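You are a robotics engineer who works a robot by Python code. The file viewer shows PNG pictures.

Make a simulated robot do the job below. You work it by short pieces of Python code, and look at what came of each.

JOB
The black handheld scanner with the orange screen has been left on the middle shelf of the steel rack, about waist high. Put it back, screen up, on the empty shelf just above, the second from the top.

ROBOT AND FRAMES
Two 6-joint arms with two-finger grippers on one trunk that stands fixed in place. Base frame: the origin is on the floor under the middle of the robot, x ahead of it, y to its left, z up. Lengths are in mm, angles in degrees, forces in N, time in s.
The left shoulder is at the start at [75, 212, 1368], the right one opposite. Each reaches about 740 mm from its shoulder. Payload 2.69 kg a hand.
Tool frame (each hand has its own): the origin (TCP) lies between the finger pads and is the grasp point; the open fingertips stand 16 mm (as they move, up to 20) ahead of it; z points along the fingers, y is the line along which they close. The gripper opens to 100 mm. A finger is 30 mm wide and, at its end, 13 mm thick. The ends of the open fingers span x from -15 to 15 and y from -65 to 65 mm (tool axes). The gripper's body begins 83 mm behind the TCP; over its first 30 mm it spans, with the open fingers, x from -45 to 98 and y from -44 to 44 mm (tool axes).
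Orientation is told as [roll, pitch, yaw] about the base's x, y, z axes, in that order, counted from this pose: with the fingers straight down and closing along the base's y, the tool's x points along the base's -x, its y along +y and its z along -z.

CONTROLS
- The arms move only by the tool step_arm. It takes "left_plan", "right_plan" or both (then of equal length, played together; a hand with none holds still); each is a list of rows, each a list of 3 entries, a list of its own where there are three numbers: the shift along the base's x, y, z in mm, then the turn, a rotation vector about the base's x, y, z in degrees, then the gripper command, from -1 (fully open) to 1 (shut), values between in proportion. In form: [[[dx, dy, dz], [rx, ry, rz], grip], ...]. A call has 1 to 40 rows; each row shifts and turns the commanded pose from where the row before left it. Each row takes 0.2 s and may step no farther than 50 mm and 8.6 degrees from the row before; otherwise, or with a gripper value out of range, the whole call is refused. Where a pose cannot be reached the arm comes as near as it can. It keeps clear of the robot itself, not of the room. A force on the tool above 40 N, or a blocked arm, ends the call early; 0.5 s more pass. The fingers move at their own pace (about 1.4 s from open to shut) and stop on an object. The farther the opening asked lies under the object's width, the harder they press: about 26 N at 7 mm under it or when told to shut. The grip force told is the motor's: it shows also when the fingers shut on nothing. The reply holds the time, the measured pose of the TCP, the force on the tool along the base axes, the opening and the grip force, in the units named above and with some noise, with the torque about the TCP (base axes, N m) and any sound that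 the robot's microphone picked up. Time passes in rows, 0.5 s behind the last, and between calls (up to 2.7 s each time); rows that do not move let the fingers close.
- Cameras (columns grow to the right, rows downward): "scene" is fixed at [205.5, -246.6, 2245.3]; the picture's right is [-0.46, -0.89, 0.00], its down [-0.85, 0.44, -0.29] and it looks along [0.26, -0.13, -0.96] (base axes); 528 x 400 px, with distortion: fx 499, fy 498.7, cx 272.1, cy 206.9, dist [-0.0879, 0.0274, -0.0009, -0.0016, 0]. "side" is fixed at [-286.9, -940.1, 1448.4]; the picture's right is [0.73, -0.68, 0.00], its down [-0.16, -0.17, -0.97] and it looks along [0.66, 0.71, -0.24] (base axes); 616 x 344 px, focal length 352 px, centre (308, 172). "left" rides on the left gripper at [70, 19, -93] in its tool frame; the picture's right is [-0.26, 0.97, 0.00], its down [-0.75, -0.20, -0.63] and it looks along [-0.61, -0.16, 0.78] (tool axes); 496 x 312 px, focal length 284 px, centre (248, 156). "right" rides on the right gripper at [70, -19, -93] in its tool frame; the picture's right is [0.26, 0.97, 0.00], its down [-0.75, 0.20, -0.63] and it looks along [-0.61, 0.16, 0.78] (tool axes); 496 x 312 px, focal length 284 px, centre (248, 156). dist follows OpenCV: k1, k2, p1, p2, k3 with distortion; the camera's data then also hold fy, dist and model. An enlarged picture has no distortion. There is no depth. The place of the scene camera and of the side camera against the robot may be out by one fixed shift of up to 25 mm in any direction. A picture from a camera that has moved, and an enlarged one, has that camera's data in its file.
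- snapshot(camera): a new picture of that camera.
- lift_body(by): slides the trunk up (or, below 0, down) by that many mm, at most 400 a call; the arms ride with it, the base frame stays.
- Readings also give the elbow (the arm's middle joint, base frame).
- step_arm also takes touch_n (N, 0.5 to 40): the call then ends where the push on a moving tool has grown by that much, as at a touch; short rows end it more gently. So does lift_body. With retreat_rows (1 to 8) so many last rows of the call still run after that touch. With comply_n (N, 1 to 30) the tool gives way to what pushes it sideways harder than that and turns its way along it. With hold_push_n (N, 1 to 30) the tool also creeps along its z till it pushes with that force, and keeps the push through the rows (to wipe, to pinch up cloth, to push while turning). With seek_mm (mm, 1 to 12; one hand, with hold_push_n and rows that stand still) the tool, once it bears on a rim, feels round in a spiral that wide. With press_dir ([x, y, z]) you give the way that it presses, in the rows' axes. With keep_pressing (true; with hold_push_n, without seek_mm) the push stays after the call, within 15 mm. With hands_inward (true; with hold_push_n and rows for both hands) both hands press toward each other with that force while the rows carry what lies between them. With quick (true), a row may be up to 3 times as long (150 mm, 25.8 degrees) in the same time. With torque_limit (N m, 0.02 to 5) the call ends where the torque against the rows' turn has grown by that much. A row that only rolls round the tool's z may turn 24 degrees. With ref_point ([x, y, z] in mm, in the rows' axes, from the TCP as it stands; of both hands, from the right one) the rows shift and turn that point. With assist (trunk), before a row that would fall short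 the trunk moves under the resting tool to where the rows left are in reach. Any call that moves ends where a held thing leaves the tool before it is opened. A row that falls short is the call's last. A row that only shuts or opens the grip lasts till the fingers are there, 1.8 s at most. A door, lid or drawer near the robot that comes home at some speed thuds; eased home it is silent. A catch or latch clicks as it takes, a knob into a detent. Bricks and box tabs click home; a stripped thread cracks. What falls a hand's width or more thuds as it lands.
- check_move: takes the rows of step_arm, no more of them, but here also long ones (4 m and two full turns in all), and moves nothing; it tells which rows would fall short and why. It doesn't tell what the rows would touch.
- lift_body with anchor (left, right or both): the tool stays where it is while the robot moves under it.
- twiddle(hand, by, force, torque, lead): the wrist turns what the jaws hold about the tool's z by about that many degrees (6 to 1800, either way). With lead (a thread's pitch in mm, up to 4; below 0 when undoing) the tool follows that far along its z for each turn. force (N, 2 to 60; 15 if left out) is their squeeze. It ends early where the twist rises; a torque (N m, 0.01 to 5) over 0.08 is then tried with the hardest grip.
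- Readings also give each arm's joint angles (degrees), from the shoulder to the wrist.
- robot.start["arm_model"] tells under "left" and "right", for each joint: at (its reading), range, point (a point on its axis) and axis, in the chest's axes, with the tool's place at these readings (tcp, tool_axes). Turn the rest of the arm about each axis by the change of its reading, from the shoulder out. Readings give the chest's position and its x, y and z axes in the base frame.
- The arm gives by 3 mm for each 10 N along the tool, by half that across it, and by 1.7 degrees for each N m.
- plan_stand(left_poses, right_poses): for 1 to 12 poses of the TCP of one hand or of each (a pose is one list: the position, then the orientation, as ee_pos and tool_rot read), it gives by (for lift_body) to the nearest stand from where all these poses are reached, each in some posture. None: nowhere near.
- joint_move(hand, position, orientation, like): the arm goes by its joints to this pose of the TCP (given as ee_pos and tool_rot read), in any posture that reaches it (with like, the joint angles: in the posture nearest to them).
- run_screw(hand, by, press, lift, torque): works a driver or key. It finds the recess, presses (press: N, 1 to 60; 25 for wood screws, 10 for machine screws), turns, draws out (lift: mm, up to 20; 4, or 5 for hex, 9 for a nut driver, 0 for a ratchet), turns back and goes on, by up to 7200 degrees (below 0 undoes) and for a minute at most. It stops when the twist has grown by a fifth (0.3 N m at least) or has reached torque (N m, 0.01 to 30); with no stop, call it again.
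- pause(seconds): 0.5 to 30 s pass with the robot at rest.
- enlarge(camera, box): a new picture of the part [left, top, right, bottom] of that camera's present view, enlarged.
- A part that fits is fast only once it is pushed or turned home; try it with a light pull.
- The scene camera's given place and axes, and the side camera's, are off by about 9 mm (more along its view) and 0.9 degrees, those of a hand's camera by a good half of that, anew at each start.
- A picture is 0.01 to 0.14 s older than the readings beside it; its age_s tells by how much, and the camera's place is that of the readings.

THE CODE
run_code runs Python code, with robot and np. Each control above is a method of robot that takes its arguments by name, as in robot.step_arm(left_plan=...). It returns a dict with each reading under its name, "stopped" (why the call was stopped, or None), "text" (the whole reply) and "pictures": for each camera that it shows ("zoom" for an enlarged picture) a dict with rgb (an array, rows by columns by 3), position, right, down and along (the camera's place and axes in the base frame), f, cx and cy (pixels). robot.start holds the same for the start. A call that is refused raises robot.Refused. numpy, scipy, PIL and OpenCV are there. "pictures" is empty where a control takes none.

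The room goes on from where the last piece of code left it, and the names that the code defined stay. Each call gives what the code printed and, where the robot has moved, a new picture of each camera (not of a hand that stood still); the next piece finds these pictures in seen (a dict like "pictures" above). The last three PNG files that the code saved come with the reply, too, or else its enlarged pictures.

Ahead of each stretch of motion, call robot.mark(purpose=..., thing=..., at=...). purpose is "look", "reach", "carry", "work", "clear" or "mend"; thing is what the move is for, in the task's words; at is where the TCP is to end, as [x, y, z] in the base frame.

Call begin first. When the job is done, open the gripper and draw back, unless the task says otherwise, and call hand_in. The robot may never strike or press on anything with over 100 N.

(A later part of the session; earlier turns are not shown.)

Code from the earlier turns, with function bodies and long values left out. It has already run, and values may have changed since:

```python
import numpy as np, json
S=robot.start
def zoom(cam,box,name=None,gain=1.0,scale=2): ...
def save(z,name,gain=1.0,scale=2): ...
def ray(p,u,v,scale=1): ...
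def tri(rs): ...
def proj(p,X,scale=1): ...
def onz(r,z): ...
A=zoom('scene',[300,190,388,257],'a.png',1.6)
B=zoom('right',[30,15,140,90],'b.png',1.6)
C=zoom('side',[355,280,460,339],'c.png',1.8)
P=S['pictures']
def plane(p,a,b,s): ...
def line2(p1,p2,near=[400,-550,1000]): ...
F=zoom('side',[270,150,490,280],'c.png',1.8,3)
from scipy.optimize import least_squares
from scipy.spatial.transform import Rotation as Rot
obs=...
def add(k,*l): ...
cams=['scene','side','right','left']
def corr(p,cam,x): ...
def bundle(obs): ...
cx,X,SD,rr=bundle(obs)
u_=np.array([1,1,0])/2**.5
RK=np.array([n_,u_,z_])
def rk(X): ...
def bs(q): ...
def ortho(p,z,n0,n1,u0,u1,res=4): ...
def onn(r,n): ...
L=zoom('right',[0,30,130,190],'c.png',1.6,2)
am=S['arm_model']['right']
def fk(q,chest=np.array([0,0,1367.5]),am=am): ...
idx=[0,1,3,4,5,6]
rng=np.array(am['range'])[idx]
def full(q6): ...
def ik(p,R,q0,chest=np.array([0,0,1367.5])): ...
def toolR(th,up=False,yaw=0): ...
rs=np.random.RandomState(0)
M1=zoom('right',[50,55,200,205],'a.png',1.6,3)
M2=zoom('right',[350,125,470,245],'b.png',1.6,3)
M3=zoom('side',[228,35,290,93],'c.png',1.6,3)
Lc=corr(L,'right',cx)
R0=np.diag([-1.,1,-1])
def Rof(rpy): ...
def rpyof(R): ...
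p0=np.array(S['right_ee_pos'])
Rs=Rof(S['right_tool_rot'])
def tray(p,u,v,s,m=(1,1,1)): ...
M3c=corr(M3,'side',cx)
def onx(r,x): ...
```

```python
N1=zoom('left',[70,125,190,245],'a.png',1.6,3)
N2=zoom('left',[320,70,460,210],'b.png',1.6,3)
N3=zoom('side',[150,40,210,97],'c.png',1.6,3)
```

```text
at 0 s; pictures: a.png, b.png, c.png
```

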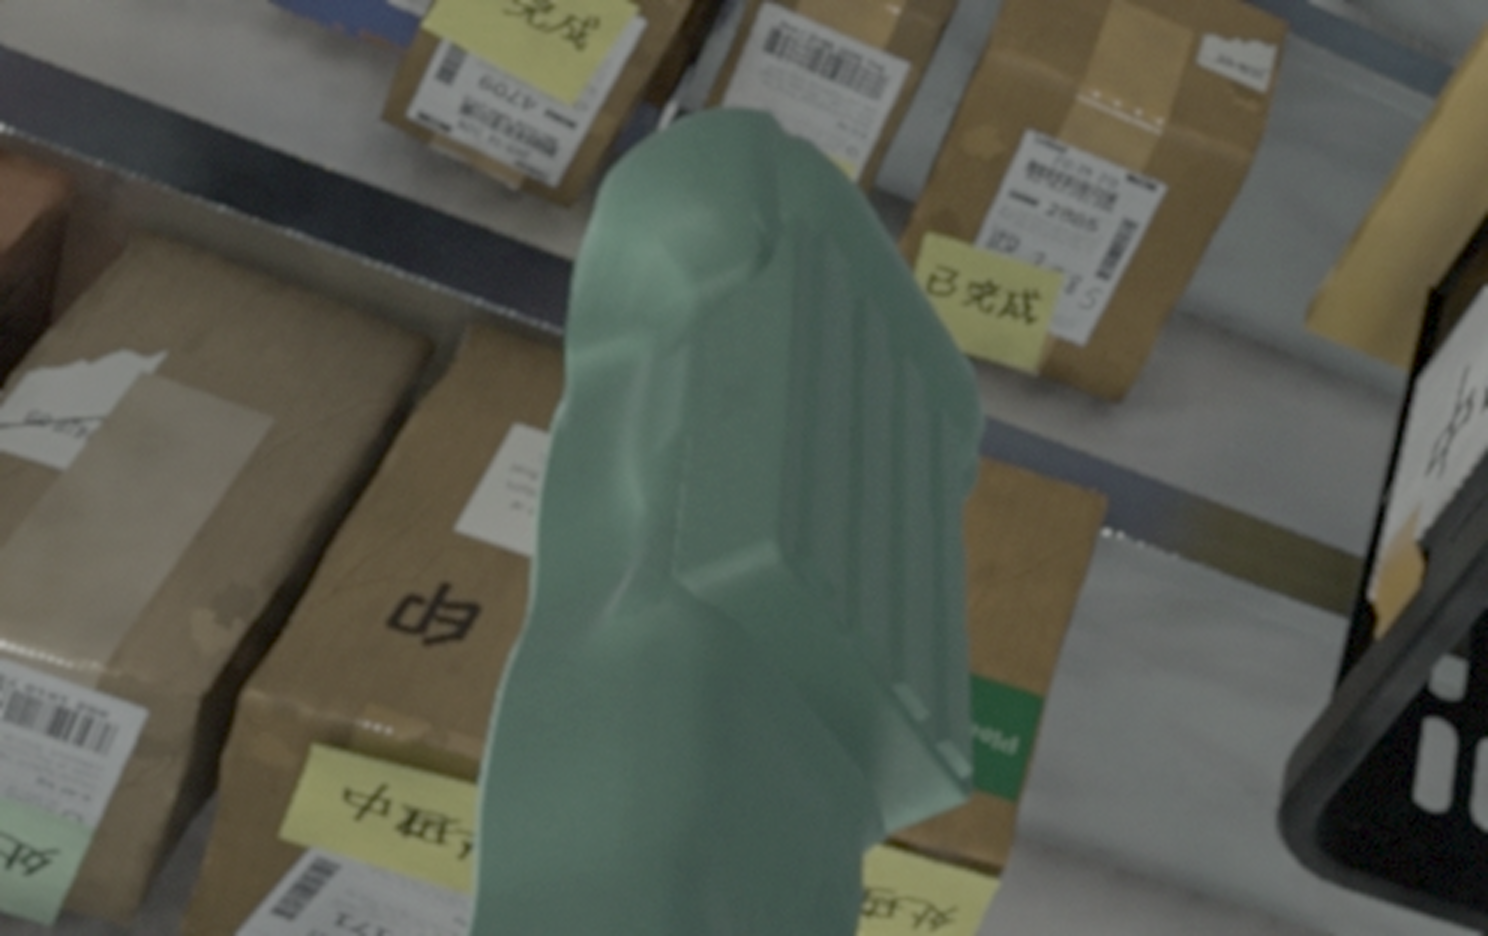

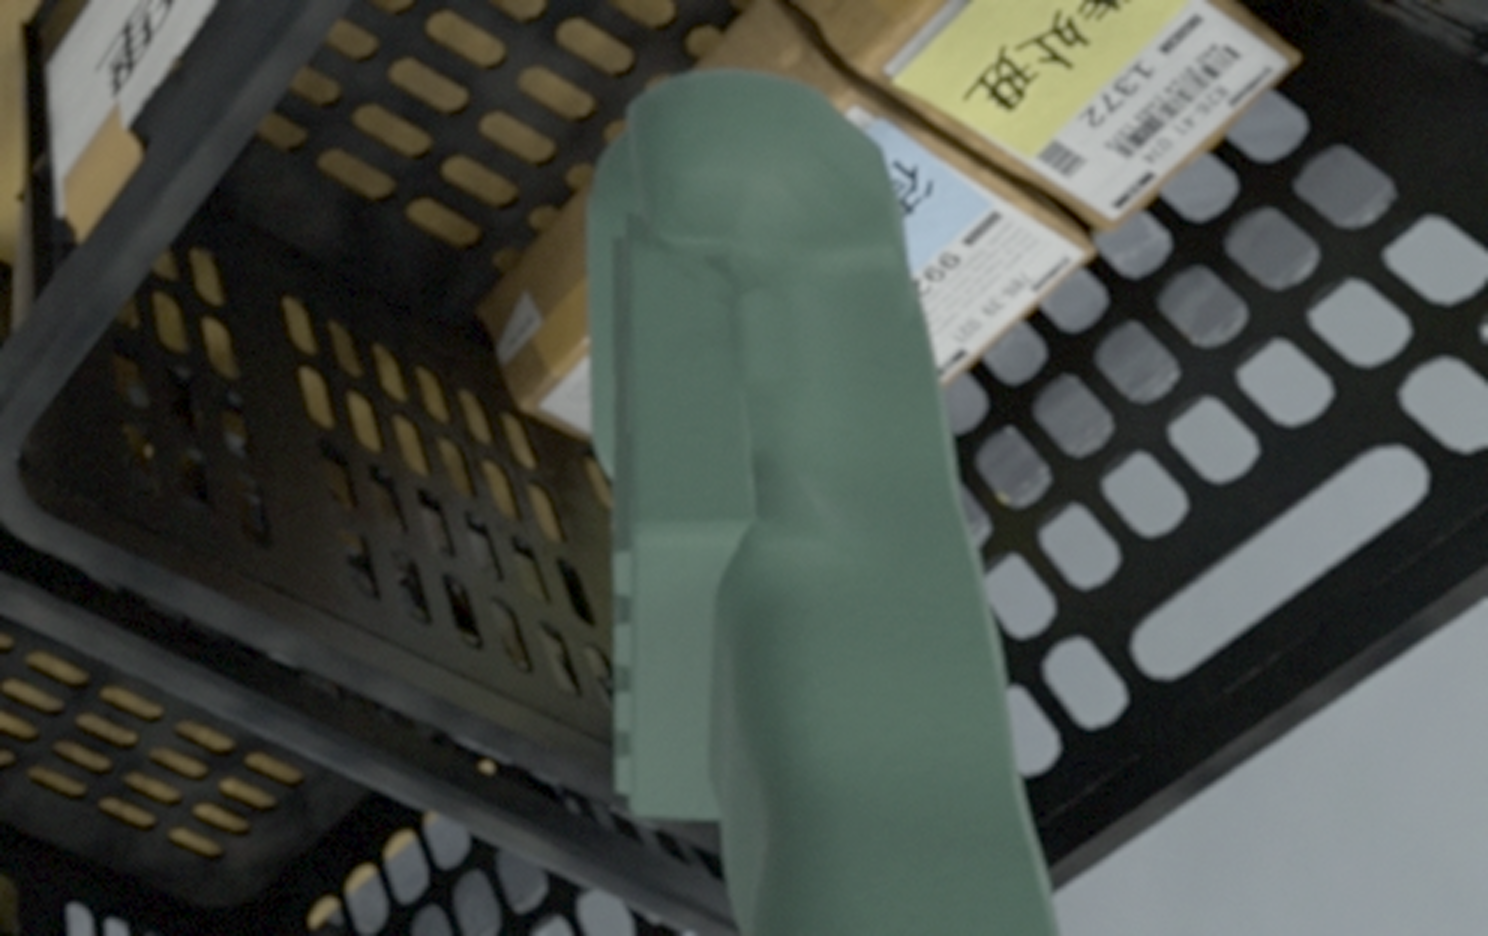

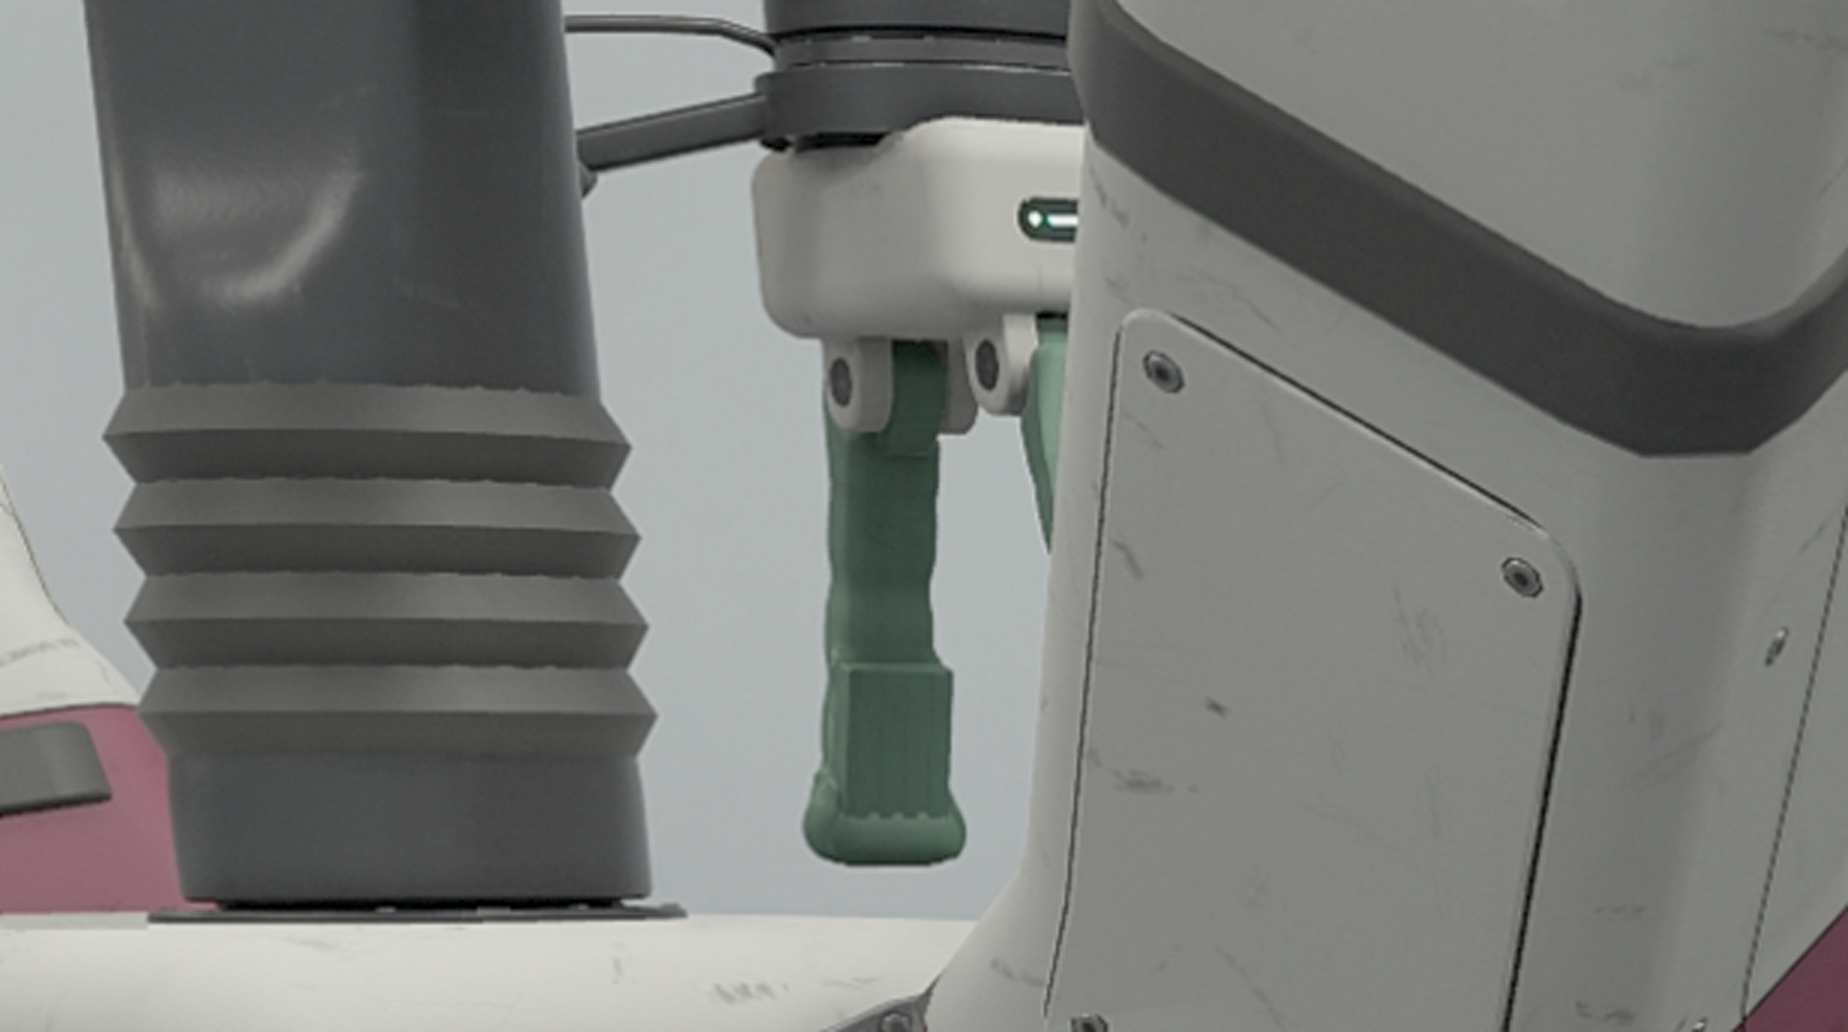

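```python
HP={'right':(p0,Rs),'left':(np.array(S['left_ee_pos']),Rof(S['left_tool_rot']))}
fobs=[('right','r',1,-1,'right',M1,853,540),('right','r',-1,-1,'right',M1,845,862),('right','f',1,-1,'right',M1,850,222),
('right','r',1,1,'right',M2,818,555),('right','r',-1,1,'right',M2,556,848),('right','f',1,1,'right',M2,728,195),
('left','r',1,-1,'left',N1,778,547),('left','r',-1,-1,'left',N1,971,797),('left','f',1,-1,'left',N1,788,222),
('left','r',1,1,'left',N2,632,526),('left','r',-1,1,'left',N2,630,818),('left','f',1,1,'left',N2,628,216),
('right','r',1,1,'side',M3,582,652),('right','r',-1,1,'side',M3,721,655),('right','f',1,1,'side',M3,562,880),('right','r',1,-1,'side',M3,990,630),
('left','r',1,1,'side',N3,850,670),('left','r',-1,1,'side',N3,952,671),('left','f',1,1,'side',N3,847,815),
('right','t',0,1,'side',M3,600,953),('right','t',0,-1,'side',M3,1145,958),('left','t',0,1,'side',N3,885,864)]
def bundle2(obs):
    names=sorted({o[0] for o in obs})
    X0=[tri([ray(o[2],*o[3:]) for o in obs if o[0]==n])[0] for n in names]
    def res(x):
        r=[];X=dict(zip(names,x[34:].reshape(-1,3)));a,yr,zr,yf,zf,yt,zt=x[27:34]
        for h,k,sx,sy,cam,p,u,v in fobs:
            y,z={'r':(yr,zr),'f':(yf,zf),'t':(yt,zt)}[k]
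            W=HP[h][0]+HP[h][1]@[sx*a,sy*y,z]
            r+=list((proj(corr(p,cam,x),W,3)-[u,v])/(3*p['f'])/(0.001 if cam=='side' else .002))
        for k,cam,p,u,v,s in obs:
            r+=list((proj(corr(p,cam,x),X[k],s)-[u,v])/(s*p['f'])/0.0007)
        for i in range(4):
            k=1 if i<2 else .7
            r+=list(x[6*i:6*i+3]/(np.array([6,6,9])*k))+list(x[6*i+3:6*i+6]/(.55*k))
        r+=list(x[24:27]/11)
        r+=[X['floor'][2]/1,(zt-16)/.7]
        return np.array(r)
    sol=least_squares(res,np.r_[np.zeros(27),11,44,-23,51,5,58,16,np.ravel(X0)],loss='soft_l1',f_scale=2)
    sd=np.sqrt(np.diag(np.linalg.inv(sol.jac.T@sol.jac)))
    return sol.x[:34],dict(zip(names,sol.x[34:].reshape(-1,3))),dict(zip(names,sd[34:].reshape(-1,3))),sol.fun
cx,X,SD,rr=bundle2(obs)
print(cx[:24].reshape(4,6),cx[24:27],cx[27:]);print(rr[:44],np.abs(rr[44:]).max())
for k in ['7','IO','sBL','sBR']:print(k,rk(X[k]),SD[k])
Pc={k:corr(P[k],k,cx) for k in cams}
sc2=plane(Pc['scene'],(595,455),(1470,715),3);sd2=plane(Pc['side'],(1072,350),(1497,683),3);r2=plane(Pc['right'],(0,510),(200,640),3)
print([rk(a) for a in line2(sc2,sd2)],[rk(a) for a in line2(sc2,r2)])
```

```text
[[ 0.3 -4.2  2.2 -0.9  0.3  0.1]
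 [-5.7  0.5 -1.6 -0.2  0.5  0.3]
 [-9.6 -1.5  7.3 -0.1  0.  -0.2]
 [-0.5 -4.4 -5.7 -0.5 -0.2 -0.1]] [-3.   2.7 -0.3] [ 10.6  43.  -21.6  51.3   6.   58.2  15.9]
[ 1.4  0.3 -0.4 -1.1 -0.9 -0.7  0.6  0.7 -0.9  0.5 -0.3  0.6 -0.8 -1.2
 -0.2  0.6  1.2 -0.3  0.1  0.7  0.3 -0.6 -0.2  0.2  0.1  0.1  0.3  0.1
 -0.7 -0.7 -0.5  0.4 -0.2 -0.   0.1 -0.  -0.4 -0.1  0.3 -0.   0.3  0.1
  0.2  0.1] 2.2920283596851068
7 [647.5 -96.4 921.3] [2.1 1.8 2.3]
IO [ 647.2 -143.6  921.7] [2.1 1.9 2.3]
sBL [697.6 -92.8 920.7] [2.5 2.3 3.7]
sBR [ 697.5 -147.1  921.8] [2.4 2.5 3.8]
[array([ 650. , -105.6, 1295.3]), array([    0.9, -1000. ,     1.6])] [array([ 650.3, -102.6, 1294.3]), array([  2.6, 999.9, -11.8])]
at 0 s; pictures: none, as the robot has not moved
```

```python
qs=np.array(S['right_joint angles'])
def allsol(p,R,chest,N=10):
    sols=[]
    for i in range(N):
        q,e=ik(bs(p),R,full(rs.uniform(rng[:,0],rng[:,1])),chest)
        if e<.5 and not any(np.abs(q-s).max()<2 for s in sols): sols.append(q)
    return sols
for th in (50,60):
  for dz in (0,-60,-120,-200):
    ch=np.array([0,0,1367.5+dz]);q=np.array([0,55,0,70,-150,50,-130.])
    print('th',th,'dz',dz)
    for nm,p in (('pre',[620,-120,1000]),('grasp',[696,-120,917]),('out',[510,-120,960]),('out2',[510,-60,1040]),('mid',[510,40,1180]),('up',[510,80,1350]),('place',[722,80,1318]),('place0',[722,0,1318])):
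        q,e=ik(bs(p),toolR(th),q,ch)
        print('  ',nm,q,round(e,1),rk(fk(q,ch)[2][3]))
```

```text
th 50 dz 0
   pre [ -15.4   64.3    0.   100.6 -153.    57.3 -116.2] 0.0 [ 361.2 -305.4 1243.2]
   grasp [   1.8   49.4    0.    60.6 -151.3   37.6 -143. ] 0.0 [ 378.9 -229.6 1181.2]
   out [ -28.1   55.7    0.   117.  -164.    62.2 -109.7] 14.2 [ 299.9 -329.5 1220.4]
   out2 [ -16.2   56.1    0.   132.9 -163.7   88.  -107.3] 0.0 [ 338.7 -298.2 1208.9]
   mid [  18.    60.8    0.   137.  -140.8  115.  -104.2] 23.8 [ 441.2 -205.9 1246.1]
   up [  46.8   78.2    0.   125.9 -110.6  115.  -101.4] 60.7 [ 479.  -190.1 1375.8]
   place [  56.3   56.5    0.    78.8 -156.3  107.7 -145.2] 0.0 [ 494.8  -89.9 1333.1]
   place0 [  44.9   72.4    0.    82.9 -138.5  101.6 -142.3] 0.0 [ 483.4 -174.1 1350.3]
th 50 dz -60
   pre [ -17.5   78.9    0.   107.7 -143.9   59.6 -107.5] 0.0 [ 384.9 -314.9 1251. ]
   grasp [  -2.    57.9    0.    74.5 -147.4   47.6 -136.4] 0.0 [ 385.7 -259.4 1153.9]
   out [ -29.3   66.9    0.   129.2 -163.3   71.4  -97.4] 0.0 [ 329.9 -339.1 1207. ]
   out2 [ -10.6   71.8    0.   139.1 -149.6   93.8  -95.6] 0.0 [ 388.1 -299.4 1216. ]
   mid [  27.9   72.2    0.   135.4 -124.3  115.   -97.8] 29.3 [ 464.2 -209.  1252.6]
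   up [  54.9   82.7    0.   120.7 -105.3  115.  -105. ] 72.1 [ 475.4 -194.4 1348.7]
   place [  66.4   57.1    0.    73.3 -159.1  112.3 -150.6] 0.0 [ 498.1  -72.8 1312.5]
   place0 [  56.4   72.3    0.    77.7 -141.9  108.6 -148.8] 0.0 [ 490.3 -153.4 1320.4]
th 50 dz -120
   pre [ -22.7   99.4    0.   111.5 -132.9   53.5  -95.4] 0.0 [ 403.6 -300.5 1288.5]
   grasp [  -4.1   67.8    0.    83.6 -140.8   54.  -131.1] 0.0 [ 397.5 -279.9 1137.4]
   out [ -29.9   88.7    0.   136.8 -153.1   72.6  -79.8] 0.0 [ 380.7 -325.7 1241.8]
   out2 [  -4.4   90.     0.   141.8 -133.1   91.6  -84. ] 0.0 [ 417.1 -290.6 1245.6]
   mid [  37.7   80.4    0.   131.9 -112.4  115.   -96.8] 34.1 [ 469.8 -211.3 1245.3]
   up [  62.3   85.5    0.   115.  -103.   115.  -110.3] 87.6 [ 470.8 -196.6 1312.2]
   place [  77.5   56.8    0.    65.5 -164.   114.8 -156.9] 2.0 [ 495.   -55.4 1295.8]
   place0 [  69.7   70.3    0.    70.3 -149.9  114.5 -157.2] 0.0 [ 493.4 -126.5 1295. ]
th 50 dz -200
   pre [ -22.5  119.     0.   111.3 -118.4   52.6  -90. ] 25.8 [ 409.  -252.6 1294.1]
   grasp [  -6.1   83.1    0.    90.2 -128.6   57.2 -125.6] 0.0 [ 411.  -293.8 1130.8]
   out [ -39.3  137.8    0.   144.  -147.8   58.9  -34. ] 10.3 [ 418.1 -174.9 1336.3]
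   out2 [  -2.3  123.4    0.   139.8 -112.    71.2  -72.4] 6.4 [ 390.8 -249.4 1324.9]
   mid [   9.   147.     0.   117.8  -71.    56.5 -103.2] 26.5 [ 310.8 -210.  1411. ]
   up [  20.3  147.     0.    94.8  -52.4   66.6 -130.8] 81.1 [ 288.3 -233.7 1408.2]
   place [ -19.2  147.     0.    62.5  -34.4   46.9 -159.6] 79.4 [ 370.8 -158.5 1391.4]
   place0 [ -21.   147.     0.    52.3  -38.5   59.4 -161.8] 33.9 [ 374.7 -155.7 1388.9]
th 60 dz 0
   pre [ -11.7   66.5    0.    93.4 -137.7   60.1 -127. ] 0.0 [ 375.6 -298.  1251.3]
   grasp [   6.7   50.8    0.    52.6 -138.5   44.8 -156. ] 0.0 [ 396.7 -216.7 1190.5]
   out [ -25.5   57.3    0.   114.3 -155.2   65.3 -113.4] 0.0 [ 313.  -324.5 1222.8]
   out2 [ -12.4   62.5    0.   126.8 -147.6   87.1 -107.1] 0.0 [ 365.3 -295.8 1233.8]
   mid [  21.5   62.6    0.   129.3 -129.7  115.  -103.6] 19.3 [ 450.1 -200.4 1259.3]
   up [  47.2   77.7    0.   119.1 -104.2  115.  -102.2] 61.2 [ 479.8 -187.9 1374.9]
   place [  62.8   55.6    0.    66.2 -154.9  110.8 -150.2] 0.0 [ 497.1  -73.  1355.3]
   place0 [  52.4   69.5    0.    71.4 -139.2  108.  -149.7] 0.0 [ 490.7 -149.7 1360.2]
th 60 dz -60
   pre [ -14.    79.9    0.    99.6 -127.9   60.9 -120.2] 0.0 [ 393.3 -308.3 1254.9]
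   grasp [   3.    58.9    0.    66.4 -135.4   54.3 -148.3] 0.0 [ 401.5 -246.2 1160.7]
   out [ -26.8   73.6    0.   123.2 -146.2   68.  -100.9] 0.0 [ 354.  -333.7 1232.8]
   out2 [  -8.4   77.9    0.   131.7 -134.    88.1  -96.9] 0.0 [ 401.7 -297.3 1245.2]
   mid [  30.    72.2    0.   127.8 -116.   115.   -99.3] 25.4 [ 467.1 -204.2 1256.3]
   up [  54.5   82.3    0.   114.3  -99.3  115.  -105.2] 75.4 [ 476.1 -193.2 1346.6]
   place [  73.6   55.8    0.    59.3 -159.9  114.7 -155.6] 0.0 [ 496.5  -56.  1338.4]
   place0 [  64.5   69.     0.    65.3 -145.5  114.4 -156.2] 0.0 [ 494.8 -128.  1335.4]
th 60 dz -120
   pre [ -20.1   98.5    0.   102.5 -114.3   53.5 -113.6] 0.0 [ 405.  -299.8 1284.8]
   grasp [   1.3   67.9    0.    75.1 -129.3   60.6 -143.2] 0.0 [ 410.4 -266.2 1139.7]
   out [ -30.4   98.     0.   129.4 -136.4   60.9  -82.8] 0.0 [ 395.5 -309.6 1282.7]
   out2 [  -6.    97.8    0.   133.3 -118.6   80.1  -88. ] 0.0 [ 416.1 -288.1 1284.3]
   mid [  38.5   79.8    0.   124.3 -105.7  115.   -99.1] 32.5 [ 471.2 -208.4 1244.6]
   up [  61.5   85.2    0.   109.1  -97.   115.  -109.5] 93.7 [ 471.3 -196.4 1309.9]
   place [  84.5   56.4    0.    50.7 -164.   115.  -161. ] 8.4 [ 489.6  -46.3 1323.4]
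   place0 [  78.4   67.6    0.    54.1 -154.7  115.  -165.1] 12.5 [ 492.3 -105.  1318. ]
th 60 dz -200
   pre [ -17.4  112.9    0.    99.9  -98.7   57.1 -116.1] 23.6 [ 409.3 -269.2 1271.2]
   grasp [   0.4   80.8    0.    81.3 -118.3   65.4 -139.1] 0.0 [ 420.5 -281.1 1121.6]
   out [ -32.8  131.2    0.   136.  -129.    52.5  -56.5] 25.8 [ 412.9 -206.1 1327.8]
   out2 [   2.4  115.3    0.   130.6 -100.2   76.9  -88.5] 13.4 [ 402.1 -265.5 1291.4]
   mid [   4.7  147.     0.   110.5  -59.3   59.6 -113.9] 20.1 [ 319.8 -201.2 1410.4]
   up [  15.6  147.     0.    88.5  -43.5   72.2 -135.7] 83.0 [ 297.3 -223.8 1410.1]
   place [ -22.5  147.     0.    56.9  -26.    55.3 -164.3] 90.4 [ 377.8 -153.6 1386.7]
   place0 [ -26.7  147.     0.    43.4  -28.8   68.9 -168.6] 47.4 [ 386.4 -147.8 1380.2]
at 0 s; pictures: none, as the robot has not moved
```

```python
ch=np.array([0,0,1367.5])
for th in (35,45,55):
  for yaw in (0,20,40,60):
    ext=112*np.cos(np.radians(yaw))+37*np.sin(np.radians(yaw))
    for u in (40,120,200):
        q,e=ik(bs([625-ext,u,1345]),toolR(th,False,yaw),np.array([47,70,0,110,-120,100,-110.]),ch)
        print(th,yaw,u,q,round(e,1),rk(fk(q,ch)[2][3]))
```

```text
35 0 40 [  42.6   85.6    0.   138.6 -117.5  115.   -96.7] 41.5 [ 465.6 -218.6 1395. ]
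35 0 120 [  44.8   68.     0.   133.4 -131.9  115.  -108.5] 78.4 [ 485.8 -159.  1334. ]
35 0 200 [  47.6   39.     0.   125.  -164.   115.  -131.3] 96.1 [ 466.4  -42.4 1252.6]
35 20 40 [  45.3   83.9    0.   141.  -114.6  112.3 -105.7] 0.0 [ 469.8 -210.2 1393.3]
35 20 120 [  47.6   65.5    0.   135.2 -128.6  115.  -117.6] 33.1 [ 489.  -144.3 1333.2]
35 20 200 [  49.1   42.1    0.   127.5 -153.   115.  -135.8] 53.7 [ 473.8  -50.2 1266.5]
35 40 40 [  20.4  118.9    0.   134.5 -105.8   58.4 -111.3] 23.7 [ 384.7 -268.6 1513.4]
35 40 120 [  44.7   71.7    0.   131.2 -119.5  100.6 -128.5] 0.0 [ 483.7 -172.2 1347.3]
35 40 200 [  52.8   44.6    0.   124.3 -141.9  115.  -142.9] 4.3 [ 481.4  -50.1 1287.3]
35 60 40 [  15.3  108.6    0.   112.6  -82.2   52.2 -162.4] 54.0 [ 411.8 -270.8 1466.6]
35 60 120 [  25.3   91.3    0.   116.7  -96.6   58.7 -156.3] 0.0 [ 445.5 -252.5 1394.4]
35 60 200 [  46.1   57.6    0.   112.2 -119.4   89.2 -158.8] 0.0 [ 486.7 -118.2 1302.4]
45 0 40 [  44.1   85.2    0.   131.2 -110.   115.   -98.3] 39.2 [ 467.1 -215.5 1395.8]
45 0 120 [  47.    69.     0.   126.6 -122.4  115.  -106.3] 77.4 [ 487.2 -158.3 1343.6]
45 0 200 [  51.    44.7    0.   117.2 -148.3  115.  -123. ] 100.7 [ 479.9  -55.1 1280.8]
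45 20 40 [  47.5   81.8    0.   132.2 -107.8  115.  -110.7] 1.3 [ 474.3 -200.7 1390.1]
45 20 120 [  49.5   66.6    0.   127.5 -119.9  115.  -118.3] 37.8 [ 490.2 -144.2 1342.1]
45 20 200 [  52.4   46.8    0.   119.2 -139.3  115.  -131.3] 61.5 [ 484.   -59.5 1291.8]
45 40 40 [  24.4  111.5    0.   124.9  -92.    68.2 -129.7] 14.3 [ 403.5 -270.5 1483.5]
45 40 120 [  50.7   65.8    0.   123.  -115.7  111.7 -134. ] 0.0 [ 491.4 -138.8 1343.2]
45 40 200 [  55.1   46.9    0.   115.7 -133.3  115.  -143.8] 17.8 [ 486.3  -53.1 1302.5]
45 60 40 [  17.5  107.1    0.   107.7  -75.2   62.2 -170.7] 32.8 [ 414.8 -270.4 1460.8]
45 60 120 [  39.    78.4    0.   110.9  -98.5   84.6 -160.4] 0.0 [ 473.1 -203.6 1359.7]
45 60 200 [  53.4   52.8    0.   105.  -119.6  102.9 -162.6] 0.0 [ 490.8  -81.7 1312.3]
55 0 40 [  44.5   84.6    0.   123.8 -103.4  115.  -100.5] 39.0 [ 468.3 -213.3 1394.6]
55 0 120 [  48.2   69.2    0.   119.9 -114.9  115.  -105.4] 77.1 [ 488.1 -156.3 1347.3]
55 0 200 [  53.5   48.3    0.   109.8 -135.4  115.  -117.3] 101.6 [ 486.7  -63.  1300. ]
55 20 40 [  47.3   81.9    0.   123.6 -101.4  115.  -115.3] 8.1 [ 474.1 -201.2 1390.1]
55 20 120 [  50.3   67.1    0.   120.1 -112.8  115.  -119.7] 44.7 [ 490.7 -144.3 1346.2]
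55 20 200 [  54.5   48.6    0.   111.5 -130.4  115.  -129.7] 69.0 [ 487.8  -61.9 1304.6]
55 40 40 [  28.9  103.9    0.   118.   -86.    80.4 -139.2] 0.0 [ 422.4 -265.2 1453.7]
55 40 120 [  52.5   64.6    0.   114.9 -110.9  115.  -138.2] 11.2 [ 493.  -130.5 1344.8]
55 40 200 [  56.6   48.2    0.   107.5 -126.6  115.  -145.6] 33.3 [ 488.9  -54.7 1311.8]
55 60 40 [  21.4  104.3    0.   105.7  -74.7   72.7 -172. ] 10.3 [ 420.8 -268.4 1450.4]
55 60 120 [  49.2   68.4    0.   104.  -102.5  104.8 -163.3] 0.0 [ 489.2 -151.7 1347.6]
55 60 200 [  59.8   48.1    0.    96.8 -122.3  114.9 -166.6] 0.0 [ 490.6  -47.2 1324.7]
at 0 s; pictures: none, as the robot has not moved
```

```python
TH=55;Rg=toolR(TH)
grasp=np.array([696,-120,918.]);tz=RK@Rg[:,2]
pre=grasp-135*tz;print(pre,bs(pre),rpyof(Rg))
qpre,e=ik(bs(pre),Rg,np.array([-11,64,0,92,-145,57,-125.]));print(qpre,e)
def rows_from(poses,p,R,grips):
    rows=[]
    for (p2,R2),g in zip(poses,grips):
        rows.append([list(map(float,p2-p)),list(map(float,np.degrees(Rot.from_matrix(R2@R.T).as_rotvec()))),float(g)]);p,R=p2,R2
    return rows
poses=[]
for s in np.linspace(0,1,21)[1:]:
    q=qs+(qpre-qs)*s;p,R,ps=fk(q);R=Rot.from_matrix(R).as_matrix();poses.append((p,R))
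    print(rk(p),rpyof(R),'wrist',rk(ps[5]),'elbow',rk(ps[3]))
rows=rows_from(poses,p0,Rs,[-1]*20)
print(max(np.linalg.norm(r[0]) for r in rows),max(np.linalg.norm(r[1]) for r in rows))
c=robot.check_move(right_plan=rows);print(c)
```

```text
[ 618.6 -120.  1028.6] [ 352.5 -522.2 1028.6] [  0. -35. -45.]
[ -14.9   72.1    0.   101.1 -140.9   59.7 -117.4] 7.796302845974721e-13
[ 341.7  -57.8 1442.8] [-0.3 -1.9 -2.5] wrist [ 335.9  -61.6 1647.7] elbow [ 321.1 -282.5 1555.8]
[ 368.1  -49.4 1429.4] [-0.5 -3.9 -5. ] wrist [ 356.2  -56.8 1633.9] elbow [ 336.8 -279.4 1548.3]
[ 394.   -41.8 1414.6] [-0.6 -5.8 -7.5] wrist [ 376.   -52.7 1618.5] elbow [ 351.7 -276.6 1539.3]
[ 419.2  -35.  1398.4] [ -0.6  -7.8 -10.1] wrist [ 395.1  -49.2 1601.5] elbow [ 365.6 -274.3 1528.8]
[ 443.6  -29.4 1380.8] [ -0.5  -9.7 -12.6] wrist [ 413.3  -46.4 1582.9] elbow [ 378.2 -272.5 1517.1]
[ 467.1  -24.9 1362. ] [ -0.3 -11.6 -15.2] wrist [ 430.5  -44.4 1562.8] elbow [ 389.6 -271.2 1504.1]
[ 489.5  -21.8 1342.1] [ -0.1 -13.5 -17.8] wrist [ 446.6  -43.3 1541.3] elbow [ 399.6 -270.4 1490. ]
[ 510.7  -20.1 1321. ] [  0.1 -15.4 -20.4] wrist [ 461.4  -43.2 1518.6] elbow [ 408.1 -270.3 1475. ]
[ 530.5  -19.8 1298.9] [  0.4 -17.2 -23. ] wrist [ 474.8  -43.9 1494.7] elbow [ 415.1 -270.7 1459.3]
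[ 548.8  -21.2 1275.9] [  0.7 -19.  -25.6] wrist [ 486.6  -45.7 1469.7] elbow [ 420.5 -271.8 1442.8]
[ 565.4  -24.2 1252.1] [  0.9 -20.7 -28.1] wrist [ 496.9  -48.5 1443.8] elbow [ 424.1 -273.5 1425.9]
[ 580.2  -28.8 1227.7] [  1.2 -22.5 -30.5] wrist [ 505.3  -52.4 1417.1] elbow [ 426.1 -275.7 1408.7]
[ 593.   -35.1 1202.8] [  1.3 -24.1 -32.9] wrist [ 512.   -57.3 1389.8] elbow [ 426.2 -278.5 1391.3]
[ 603.7  -43.  1177.6] [  1.4 -25.8 -35.2] wrist [ 516.7  -63.3 1362.1] elbow [ 424.6 -281.8 1373.9]
[ 612.2  -52.5 1152.2] [  1.5 -27.4 -37.3] wrist [ 519.3  -70.3 1334.1] elbow [ 421.3 -285.6 1356.7]
[ 618.4  -63.5 1126.8] [  1.4 -29.  -39.3] wrist [ 520.   -78.4 1306. ] elbow [ 416.1 -289.8 1339.7]
[ 622.2  -75.9 1101.6] [  1.2 -30.6 -41.1] wrist [ 518.5  -87.5 1278. ] elbow [ 409.2 -294.3 1323.3]
[ 623.6  -89.5 1076.7] [  1.  -32.1 -42.6] wrist [ 514.8  -97.5 1250.3] elbow [ 400.6 -299.  1307.4]
[ 622.3 -104.3 1052.3] [  0.5 -33.6 -43.9] wrist [ 508.9 -108.3 1223. ] elbow [ 390.4 -304.  1292.3]
[ 618.6 -120.  1028.6] [  0. -35. -45.] wrist [ 500.9 -120.  1196.5] elbow [ 378.6 -309.  1278.1]
30.780256230809233 3.2079183129191535
{'stopped': None, 'text': 'every row is in reach', 'every row is in reach': '', 'pictures': {}}
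at 0 s; pictures: scene, side
```

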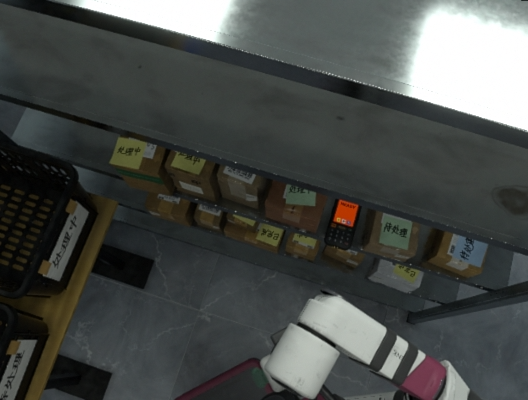

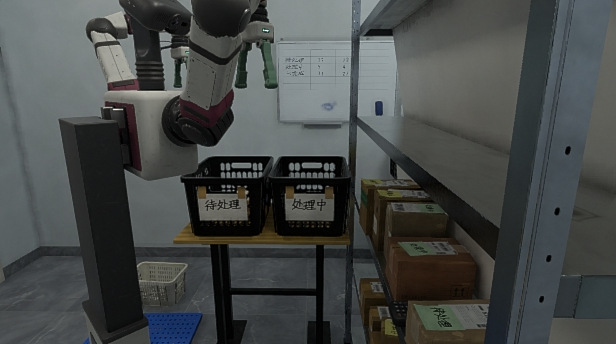

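```python
def ease(N,a=.2):
    t=np.linspace(0,1,401);v=np.minimum(1,np.minimum(t,1-t)/a+.08);s=np.r_[0,np.cumsum((v[1:]+v[:-1])/2)];s/=s[-1]
    return np.interp(np.linspace(0,1,N+1)[1:],t,s)
poses=[]
for s in ease(20):
    p,R,ps=fk(qs+(qpre-qs)*s);poses.append((p,Rot.from_matrix(R).as_matrix()))
poses[-1]=(bs(pre),Rg)
rows=rows_from(poses,p0,Rs,[-1]*6+[-.8]*14)
c=robot.check_move(right_plan=rows);print(c['text'])
if 'every row is in reach' in c['text']:
    robot.mark(purpose='reach',thing='black handheld scanner',at=bs(grasp).round().tolist())
    r=robot.step_arm(right_plan=rows);print(r['text']);cmd=poses[-1]
    print(rk(r['right_ee_pos']))
```

```text
every row is in reach
t: 4.5
left_ee_pos: [270.4, 287.1, 1452.8]
left_tool_rot: [-0.1, -0.1, 0.0]
left_wrist_force: [0.6, -0.2, -0.6]
left_wrist_torque: [-0.03, 0.0, 0.0]
left_grip_width: 100.0
left_grip_force: 0.1
left_joint angles: [16.2, 146.3, 0.0, 100.5, -32.0, 96.6, -169.4]
left_elbow: [50.4, 370.8, 1608.8]
right_ee_pos: [352.0, -523.1, 1027.6]
right_tool_rot: [-0.3, -34.9, -44.7]
right_wrist_force: [0.0, 0.1, -0.3]
right_wrist_torque: [-0.02, 0.02, -0.02]
right_grip_width: 89.8
right_grip_force: 0.2
right_joint angles: [-14.9, 72.1, 0.0, 101.1, -141.0, 60.0, -117.5]
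right_elbow: [49.2, -489.4, 1278.1]
right joints allow a turn about the tool's z of: [290.0, -50.0]
trunk travel left (down, up): [-925.0, 15.0]
chest position: [-1.5, -1.4, 1367.8]
chest axes: [[1.0, 0.0, -0.0001], [0.0, 1.0, 0.0002], [0.0001, -0.0002, 1.0]]
[ 618.8 -121.  1027.6]
at 4 s; pictures: scene, right, side
```

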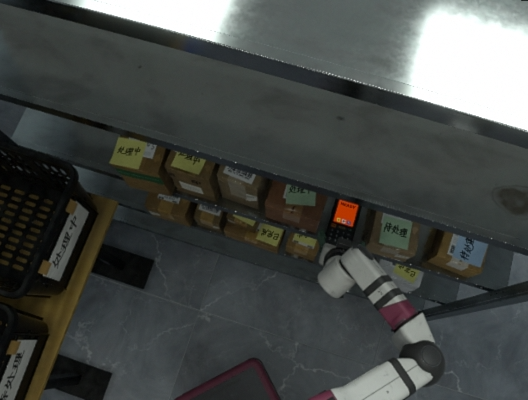

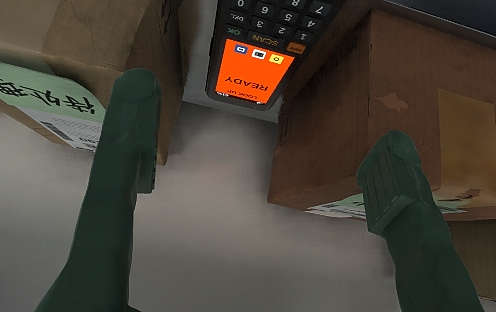

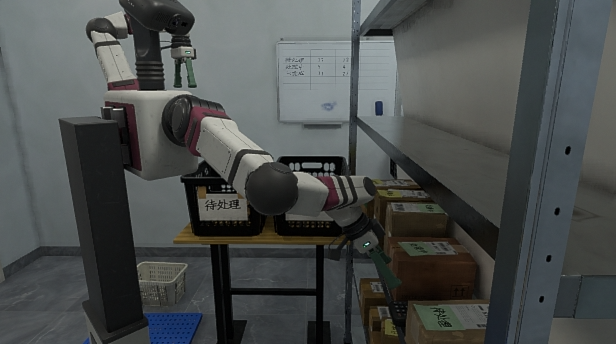

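```python
Q1=zoom('right',[170,0,380,130],'a.png',1.8,3)
Q2=zoom('side',[340,220,480,340],'b.png',1.8,3)
```

```text
at 4 s; pictures: a.png, b.png
```

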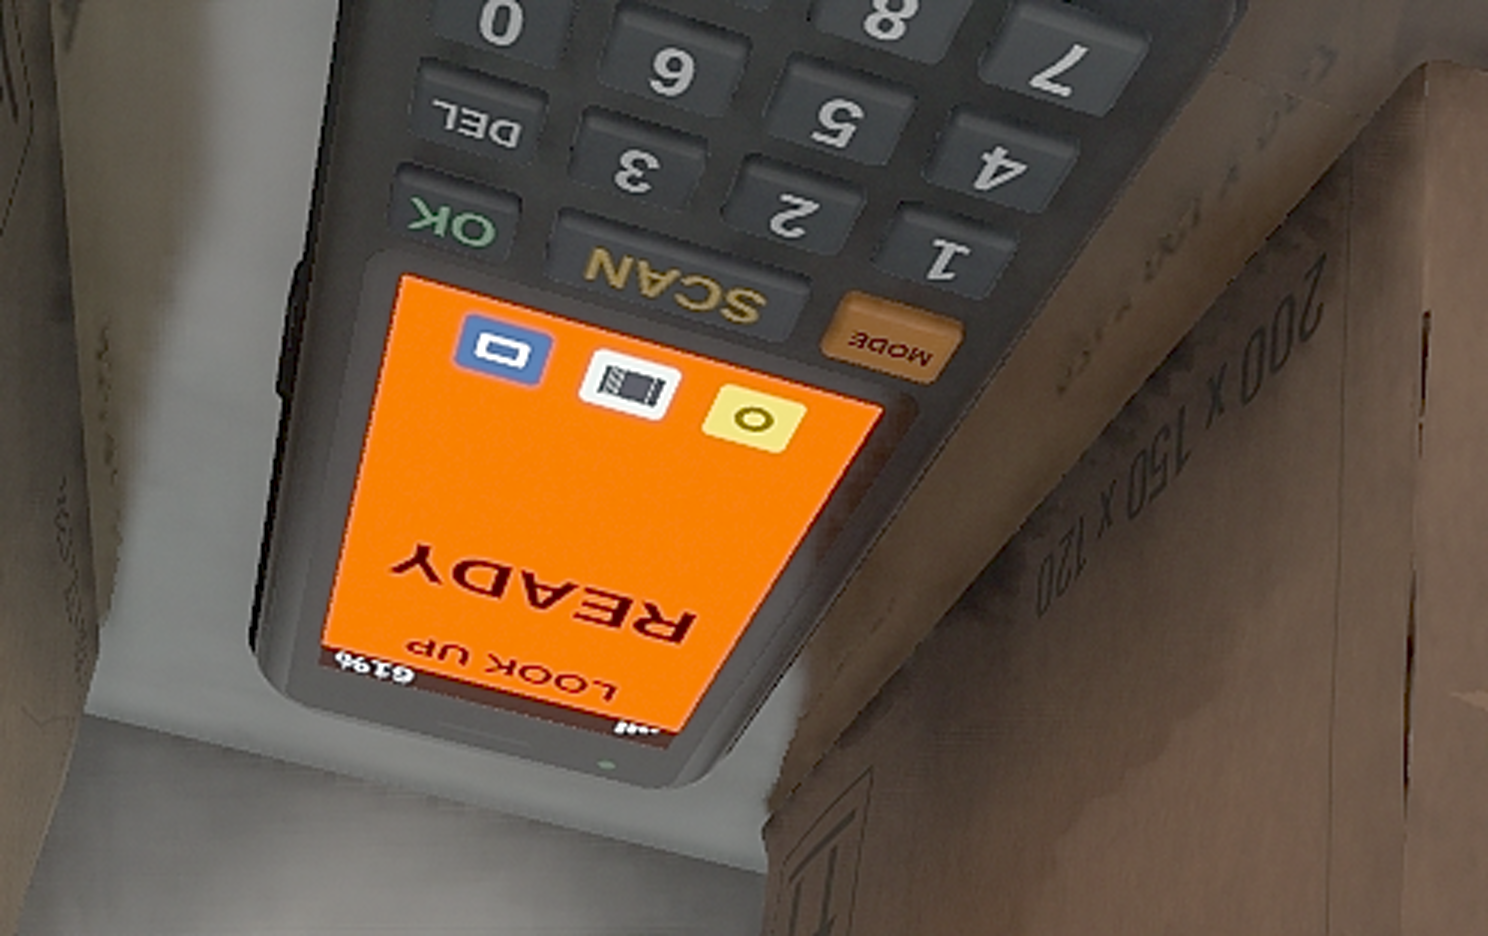

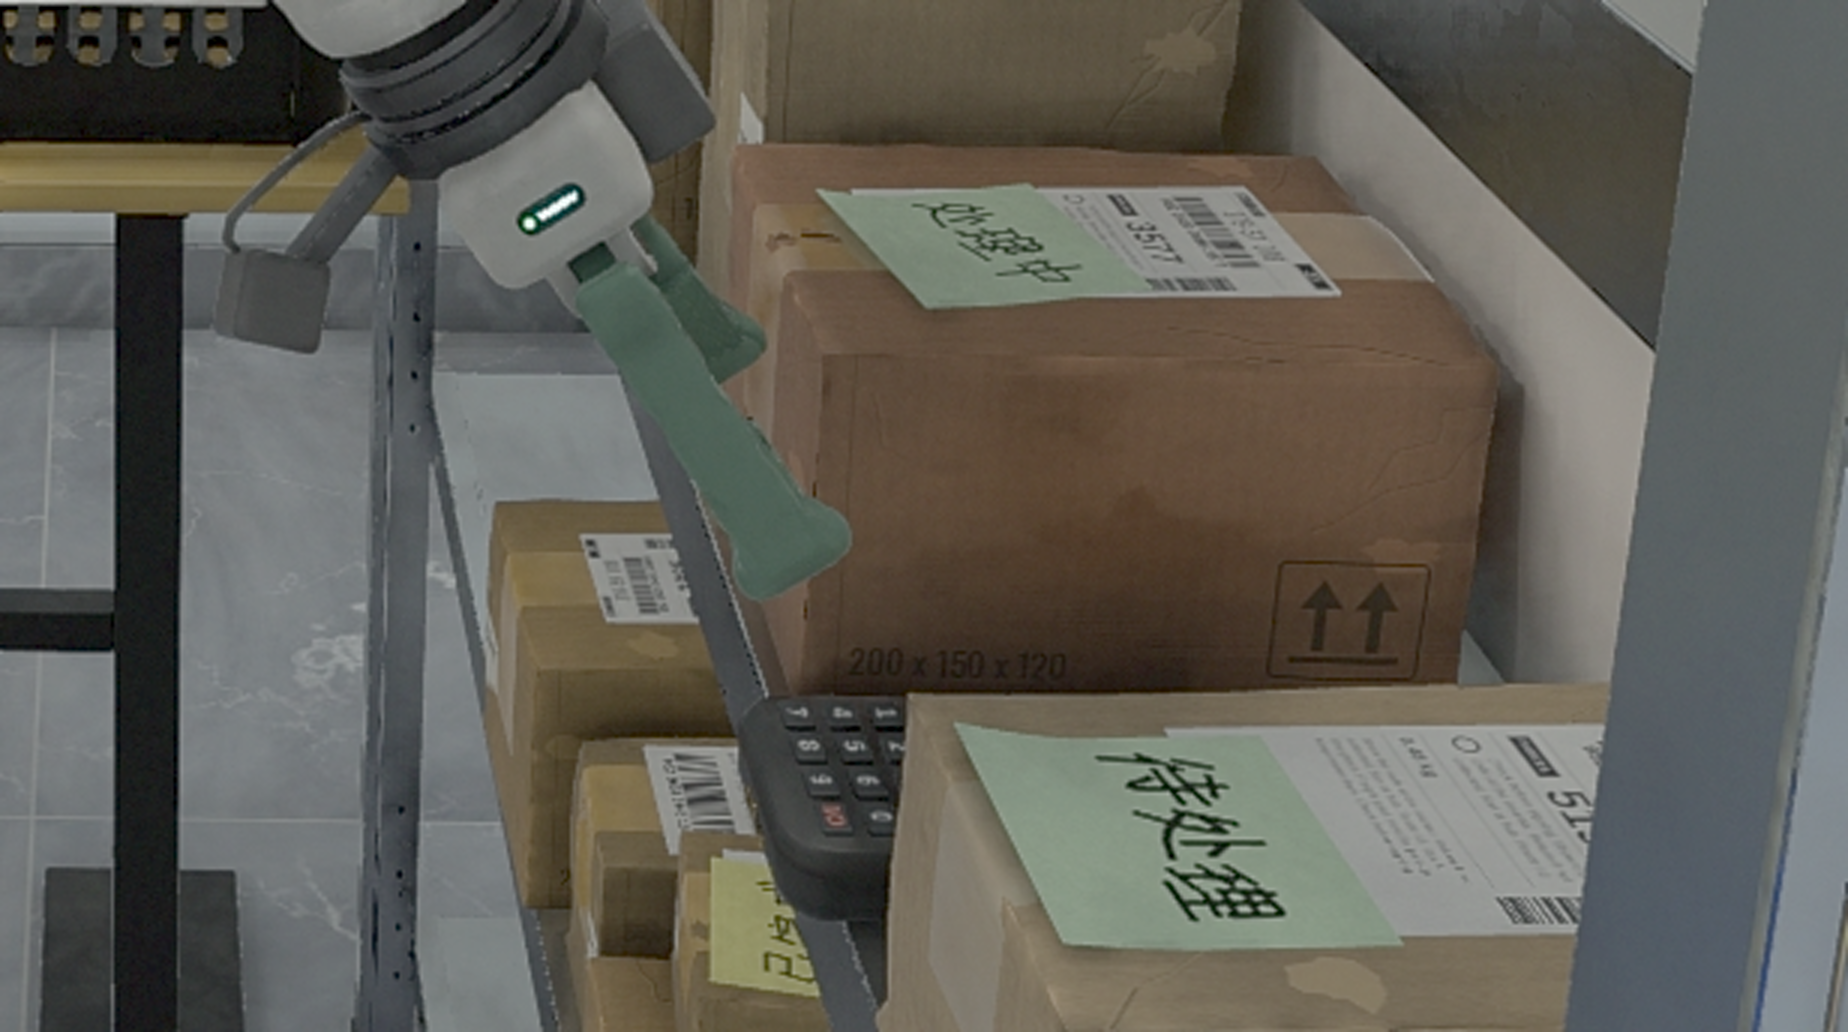

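```python
new={'7':(1058,70),'4':(1000,170),'1':(948,260),'5':(838,122),'6':(672,70),'0':(501,20),'sBL':(884,407),'sBR':(402,274),'yel':(754,418),'blu':(502,351)}
for k,uv in new.items(): print(k,proj(corr(Q1,'right',cx),X[k],3)-uv)
obs2=obs+[(k,'right',Q1,*uv,3) for k,uv in new.items()]
obs2+=[('led','right',Q1,607,764,3),('led','right',B,328,549,2),('sTL','right',Q1,678,731,3),('sTL','right',B,388,545,2),('sTR','right',Q1,322,645,3),('sTR','right',B,218,376,2),
('bx1','right',Q1,1216,390,3),('bx1','side',C,638,205,2),('bx2','right',Q1,1107,520,3),('bx2','side',C,751,208,2)]
cx,X,SD,rr=bundle2(obs2)
print(cx[:24].reshape(4,6),cx[24:27],cx[27:]);print(np.abs(rr).max())
for k in ['7','IO','sBL','sBR','sTL','sTR','led','bx1','bx2']:print(k,rk(X[k]),SD[k])
Pc={k:corr(P[k],k,cx) for k in cams};Ac=corr(A,'scene',cx);Bc=corr(B,'right',cx);Cc=corr(C,'side',cx);Q1c=corr(Q1,'right',cx);Q2c=corr(Q2,'side',cx);Fc=corr(F,'side',cx)
sc2=plane(Ac,(365,0),(1056,203),2);sd2=plane(Fc,(1080,0),(1848,600),3)
print('shelf2',[rk(a) for a in line2(sc2,sd2)])
print('shelf3',[rk(a) for a in line2(plane(Ac,(0,483),(742,707),2),plane(Cc,(345,0),(581,672),2))])
def onu(r,u):
    o,d=r;return rk(o+d*(u-o@u_)/(d@u_))
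uc=(rk(X['sBL'])[1]+rk(X['sBR'])[1])/2
print('uc',uc,'side key',rk(onz(ray(Q1c,298,265,3),908)),rk(onz(ray(Q1c,277,388,3),908)),rk(onz(ray(Bc,358,203,2),908)),rk(onz(ray(Ac,713,296,2),908)))
print('left box foot',rk(onz(ray(Q1c,1425,66,3),894)),rk(onz(ray(Q1c,764,828,3),894)),'wall',rk(onz(ray(Q1c,90,714,3),894)),rk(onz(ray(Q1c,760,873,3),894)),'right box foot',rk(onz(ray(Q1c,48,10,3),894)),rk(onz(ray(Q1c,98,630,3),894)))
print('right box top corner',rk(tri([ray(Ac,828,622,2),ray(Cc,624,242,2)])[0]))
print('left box top corner',rk(tri([ray(Ac,227,372,2),ray(Fc,1062,880,3)])[0]))
print('scanner side',onu(ray(Cc,590,497,2),uc-37),onu(ray(Cc,590,548,2),uc-36))
```

```text
7 [10.3 -2.9]
4 [5.7 0. ]
1 [1.6 0.4]
5 [ 7.4 -0.4]
6 [7.4 3. ]
0 [7.4 2.9]
sBL [6.8 4.6]
sBR [4.  9.1]
yel [4.7 5.6]
blu [3.4 5.2]
[[ 0.2 -4.3  2.1 -0.9  0.3  0.1]
 [-5.8  0.6 -2.  -0.2  0.5  0.3]
 [-9.6 -1.5  7.1 -0.  -0.  -0.2]
 [-0.5 -4.4 -5.9 -0.5 -0.2 -0.1]] [-3.   2.7 -0.1] [ 10.6  43.1 -21.6  51.4   6.1  58.2  15.9]
2.2843673211904414
7 [647.6 -97.2 921.6] [1.1 0.7 1.1]
IO [ 647.2 -144.2  921.7] [1.  0.8 1.2]
sBL [698.2 -93.5 919.7] [1.2 0.8 1.1]
sBR [ 698.6 -147.8  919.8] [1.  1.  1.1]
sTL [783.7 -93.2 918.3] [1.3 1.  1. ]
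sTR [ 781.9 -147.6  919.7] [1.  1.1 0.9]
led [ 798.8 -100.6  918.8] [1.2 1.1 0.9]
bx1 [692.9 -57.1 909.8] [1.5 0.7 1.2]
bx2 [718.3 -57.2 911. ] [1.5 0.8 1.1]
shelf2 [array([ 651.9, -105.7, 1293.5]), array([    2.8, -1000. ,     1.4])]
shelf3 [array([ 651.9, -106.9,  889.2]), array([    1.5, -1000. ,     6.9])]
uc -120.66096704411822 side key [ 716.9 -159.6  908. ] [ 741. -160.  908.] [ 720.  -159.3  908. ] [ 740.3 -159.8  908. ]
left box foot [659.8 -54.4 894. ] [857.7 -58.4 894. ] wall [ 878.1 -187.4  894. ] [877.7 -52.7 894. ] right box foot [ 705.1 -191.1  894. ] [ 843.8 -185.8  894. ]
right box top corner [ 650.5 -193.6  992.8]
left box top corner [ 658.1  -53.8 1013.3]
scanner side [ 658.1 -157.7  911. ] [ 659.2 -156.7  898.5]
at 4 s; pictures: none, as the robot has not moved
```

```python
grasp=np.array([696,-120.8,918.])
def lin(a,b,N,R=None,e=True):
    ss=ease(N) if e else np.linspace(0,1,N+1)[1:]
    return [(a+(b-a)*s,Rg if R is None else R) for s in ss]
def show(r):
    print(r['stopped'],'t',r['t'],rk(r['right_ee_pos']),r['right_tool_rot'],'F',rk(r['right_wrist_force']),'T',rk(r['right_wrist_torque'])*1000,'w',r['right_grip_width'],r['right_grip_force'],r['right_joint angles'],[ (k,r[k]) for k in r if 'sound' in k])
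robot.mark(purpose='reach',thing='black handheld scanner',at=bs(grasp).round().tolist())
poses=lin(cmd[0],bs(grasp-14*tz),8)
r=robot.step_arm(right_plan=rows_from(poses,*cmd,[-.8]*8));show(r);cmd=poses[-1]
if r['stopped'] is None and np.linalg.norm(r['right_wrist_force'])<3:
    poses=lin(cmd[0],bs(grasp),3,e=False)
    r=robot.step_arm(right_plan=rows_from(poses,*cmd,[-.8]*3),touch_n=4);show(r);cmd=poses[-1]
Q3=zoom('right',[0,0,496,312],'a.png',1.8,3)
Q4=zoom('side',[340,240,480,340],'b.png',1.8,2)
```

```text
None t 6.4 [ 688.9 -121.9  930.3] [-0.4, -34.8, -44.9] F [-0.1  0.   0.5] T [ 0.  28.3  0. ] w 89.8 0.1 [1.4, 52.1, 0.0, 63.1, -144.8, 44.5, -146.1] []
None t 7.4 [ 697.9 -120.1  917.7] [-0.5, -34.9, -44.7] F [-0.6  0.  -0.5] T [14.1 14.1  0. ] w 89.8 0.0 [4.1, 50.4, 0.0, 56.9, -144.2, 41.5, -150.0] []
at 7 s; pictures: scene, right, side, a.png, b.png
```

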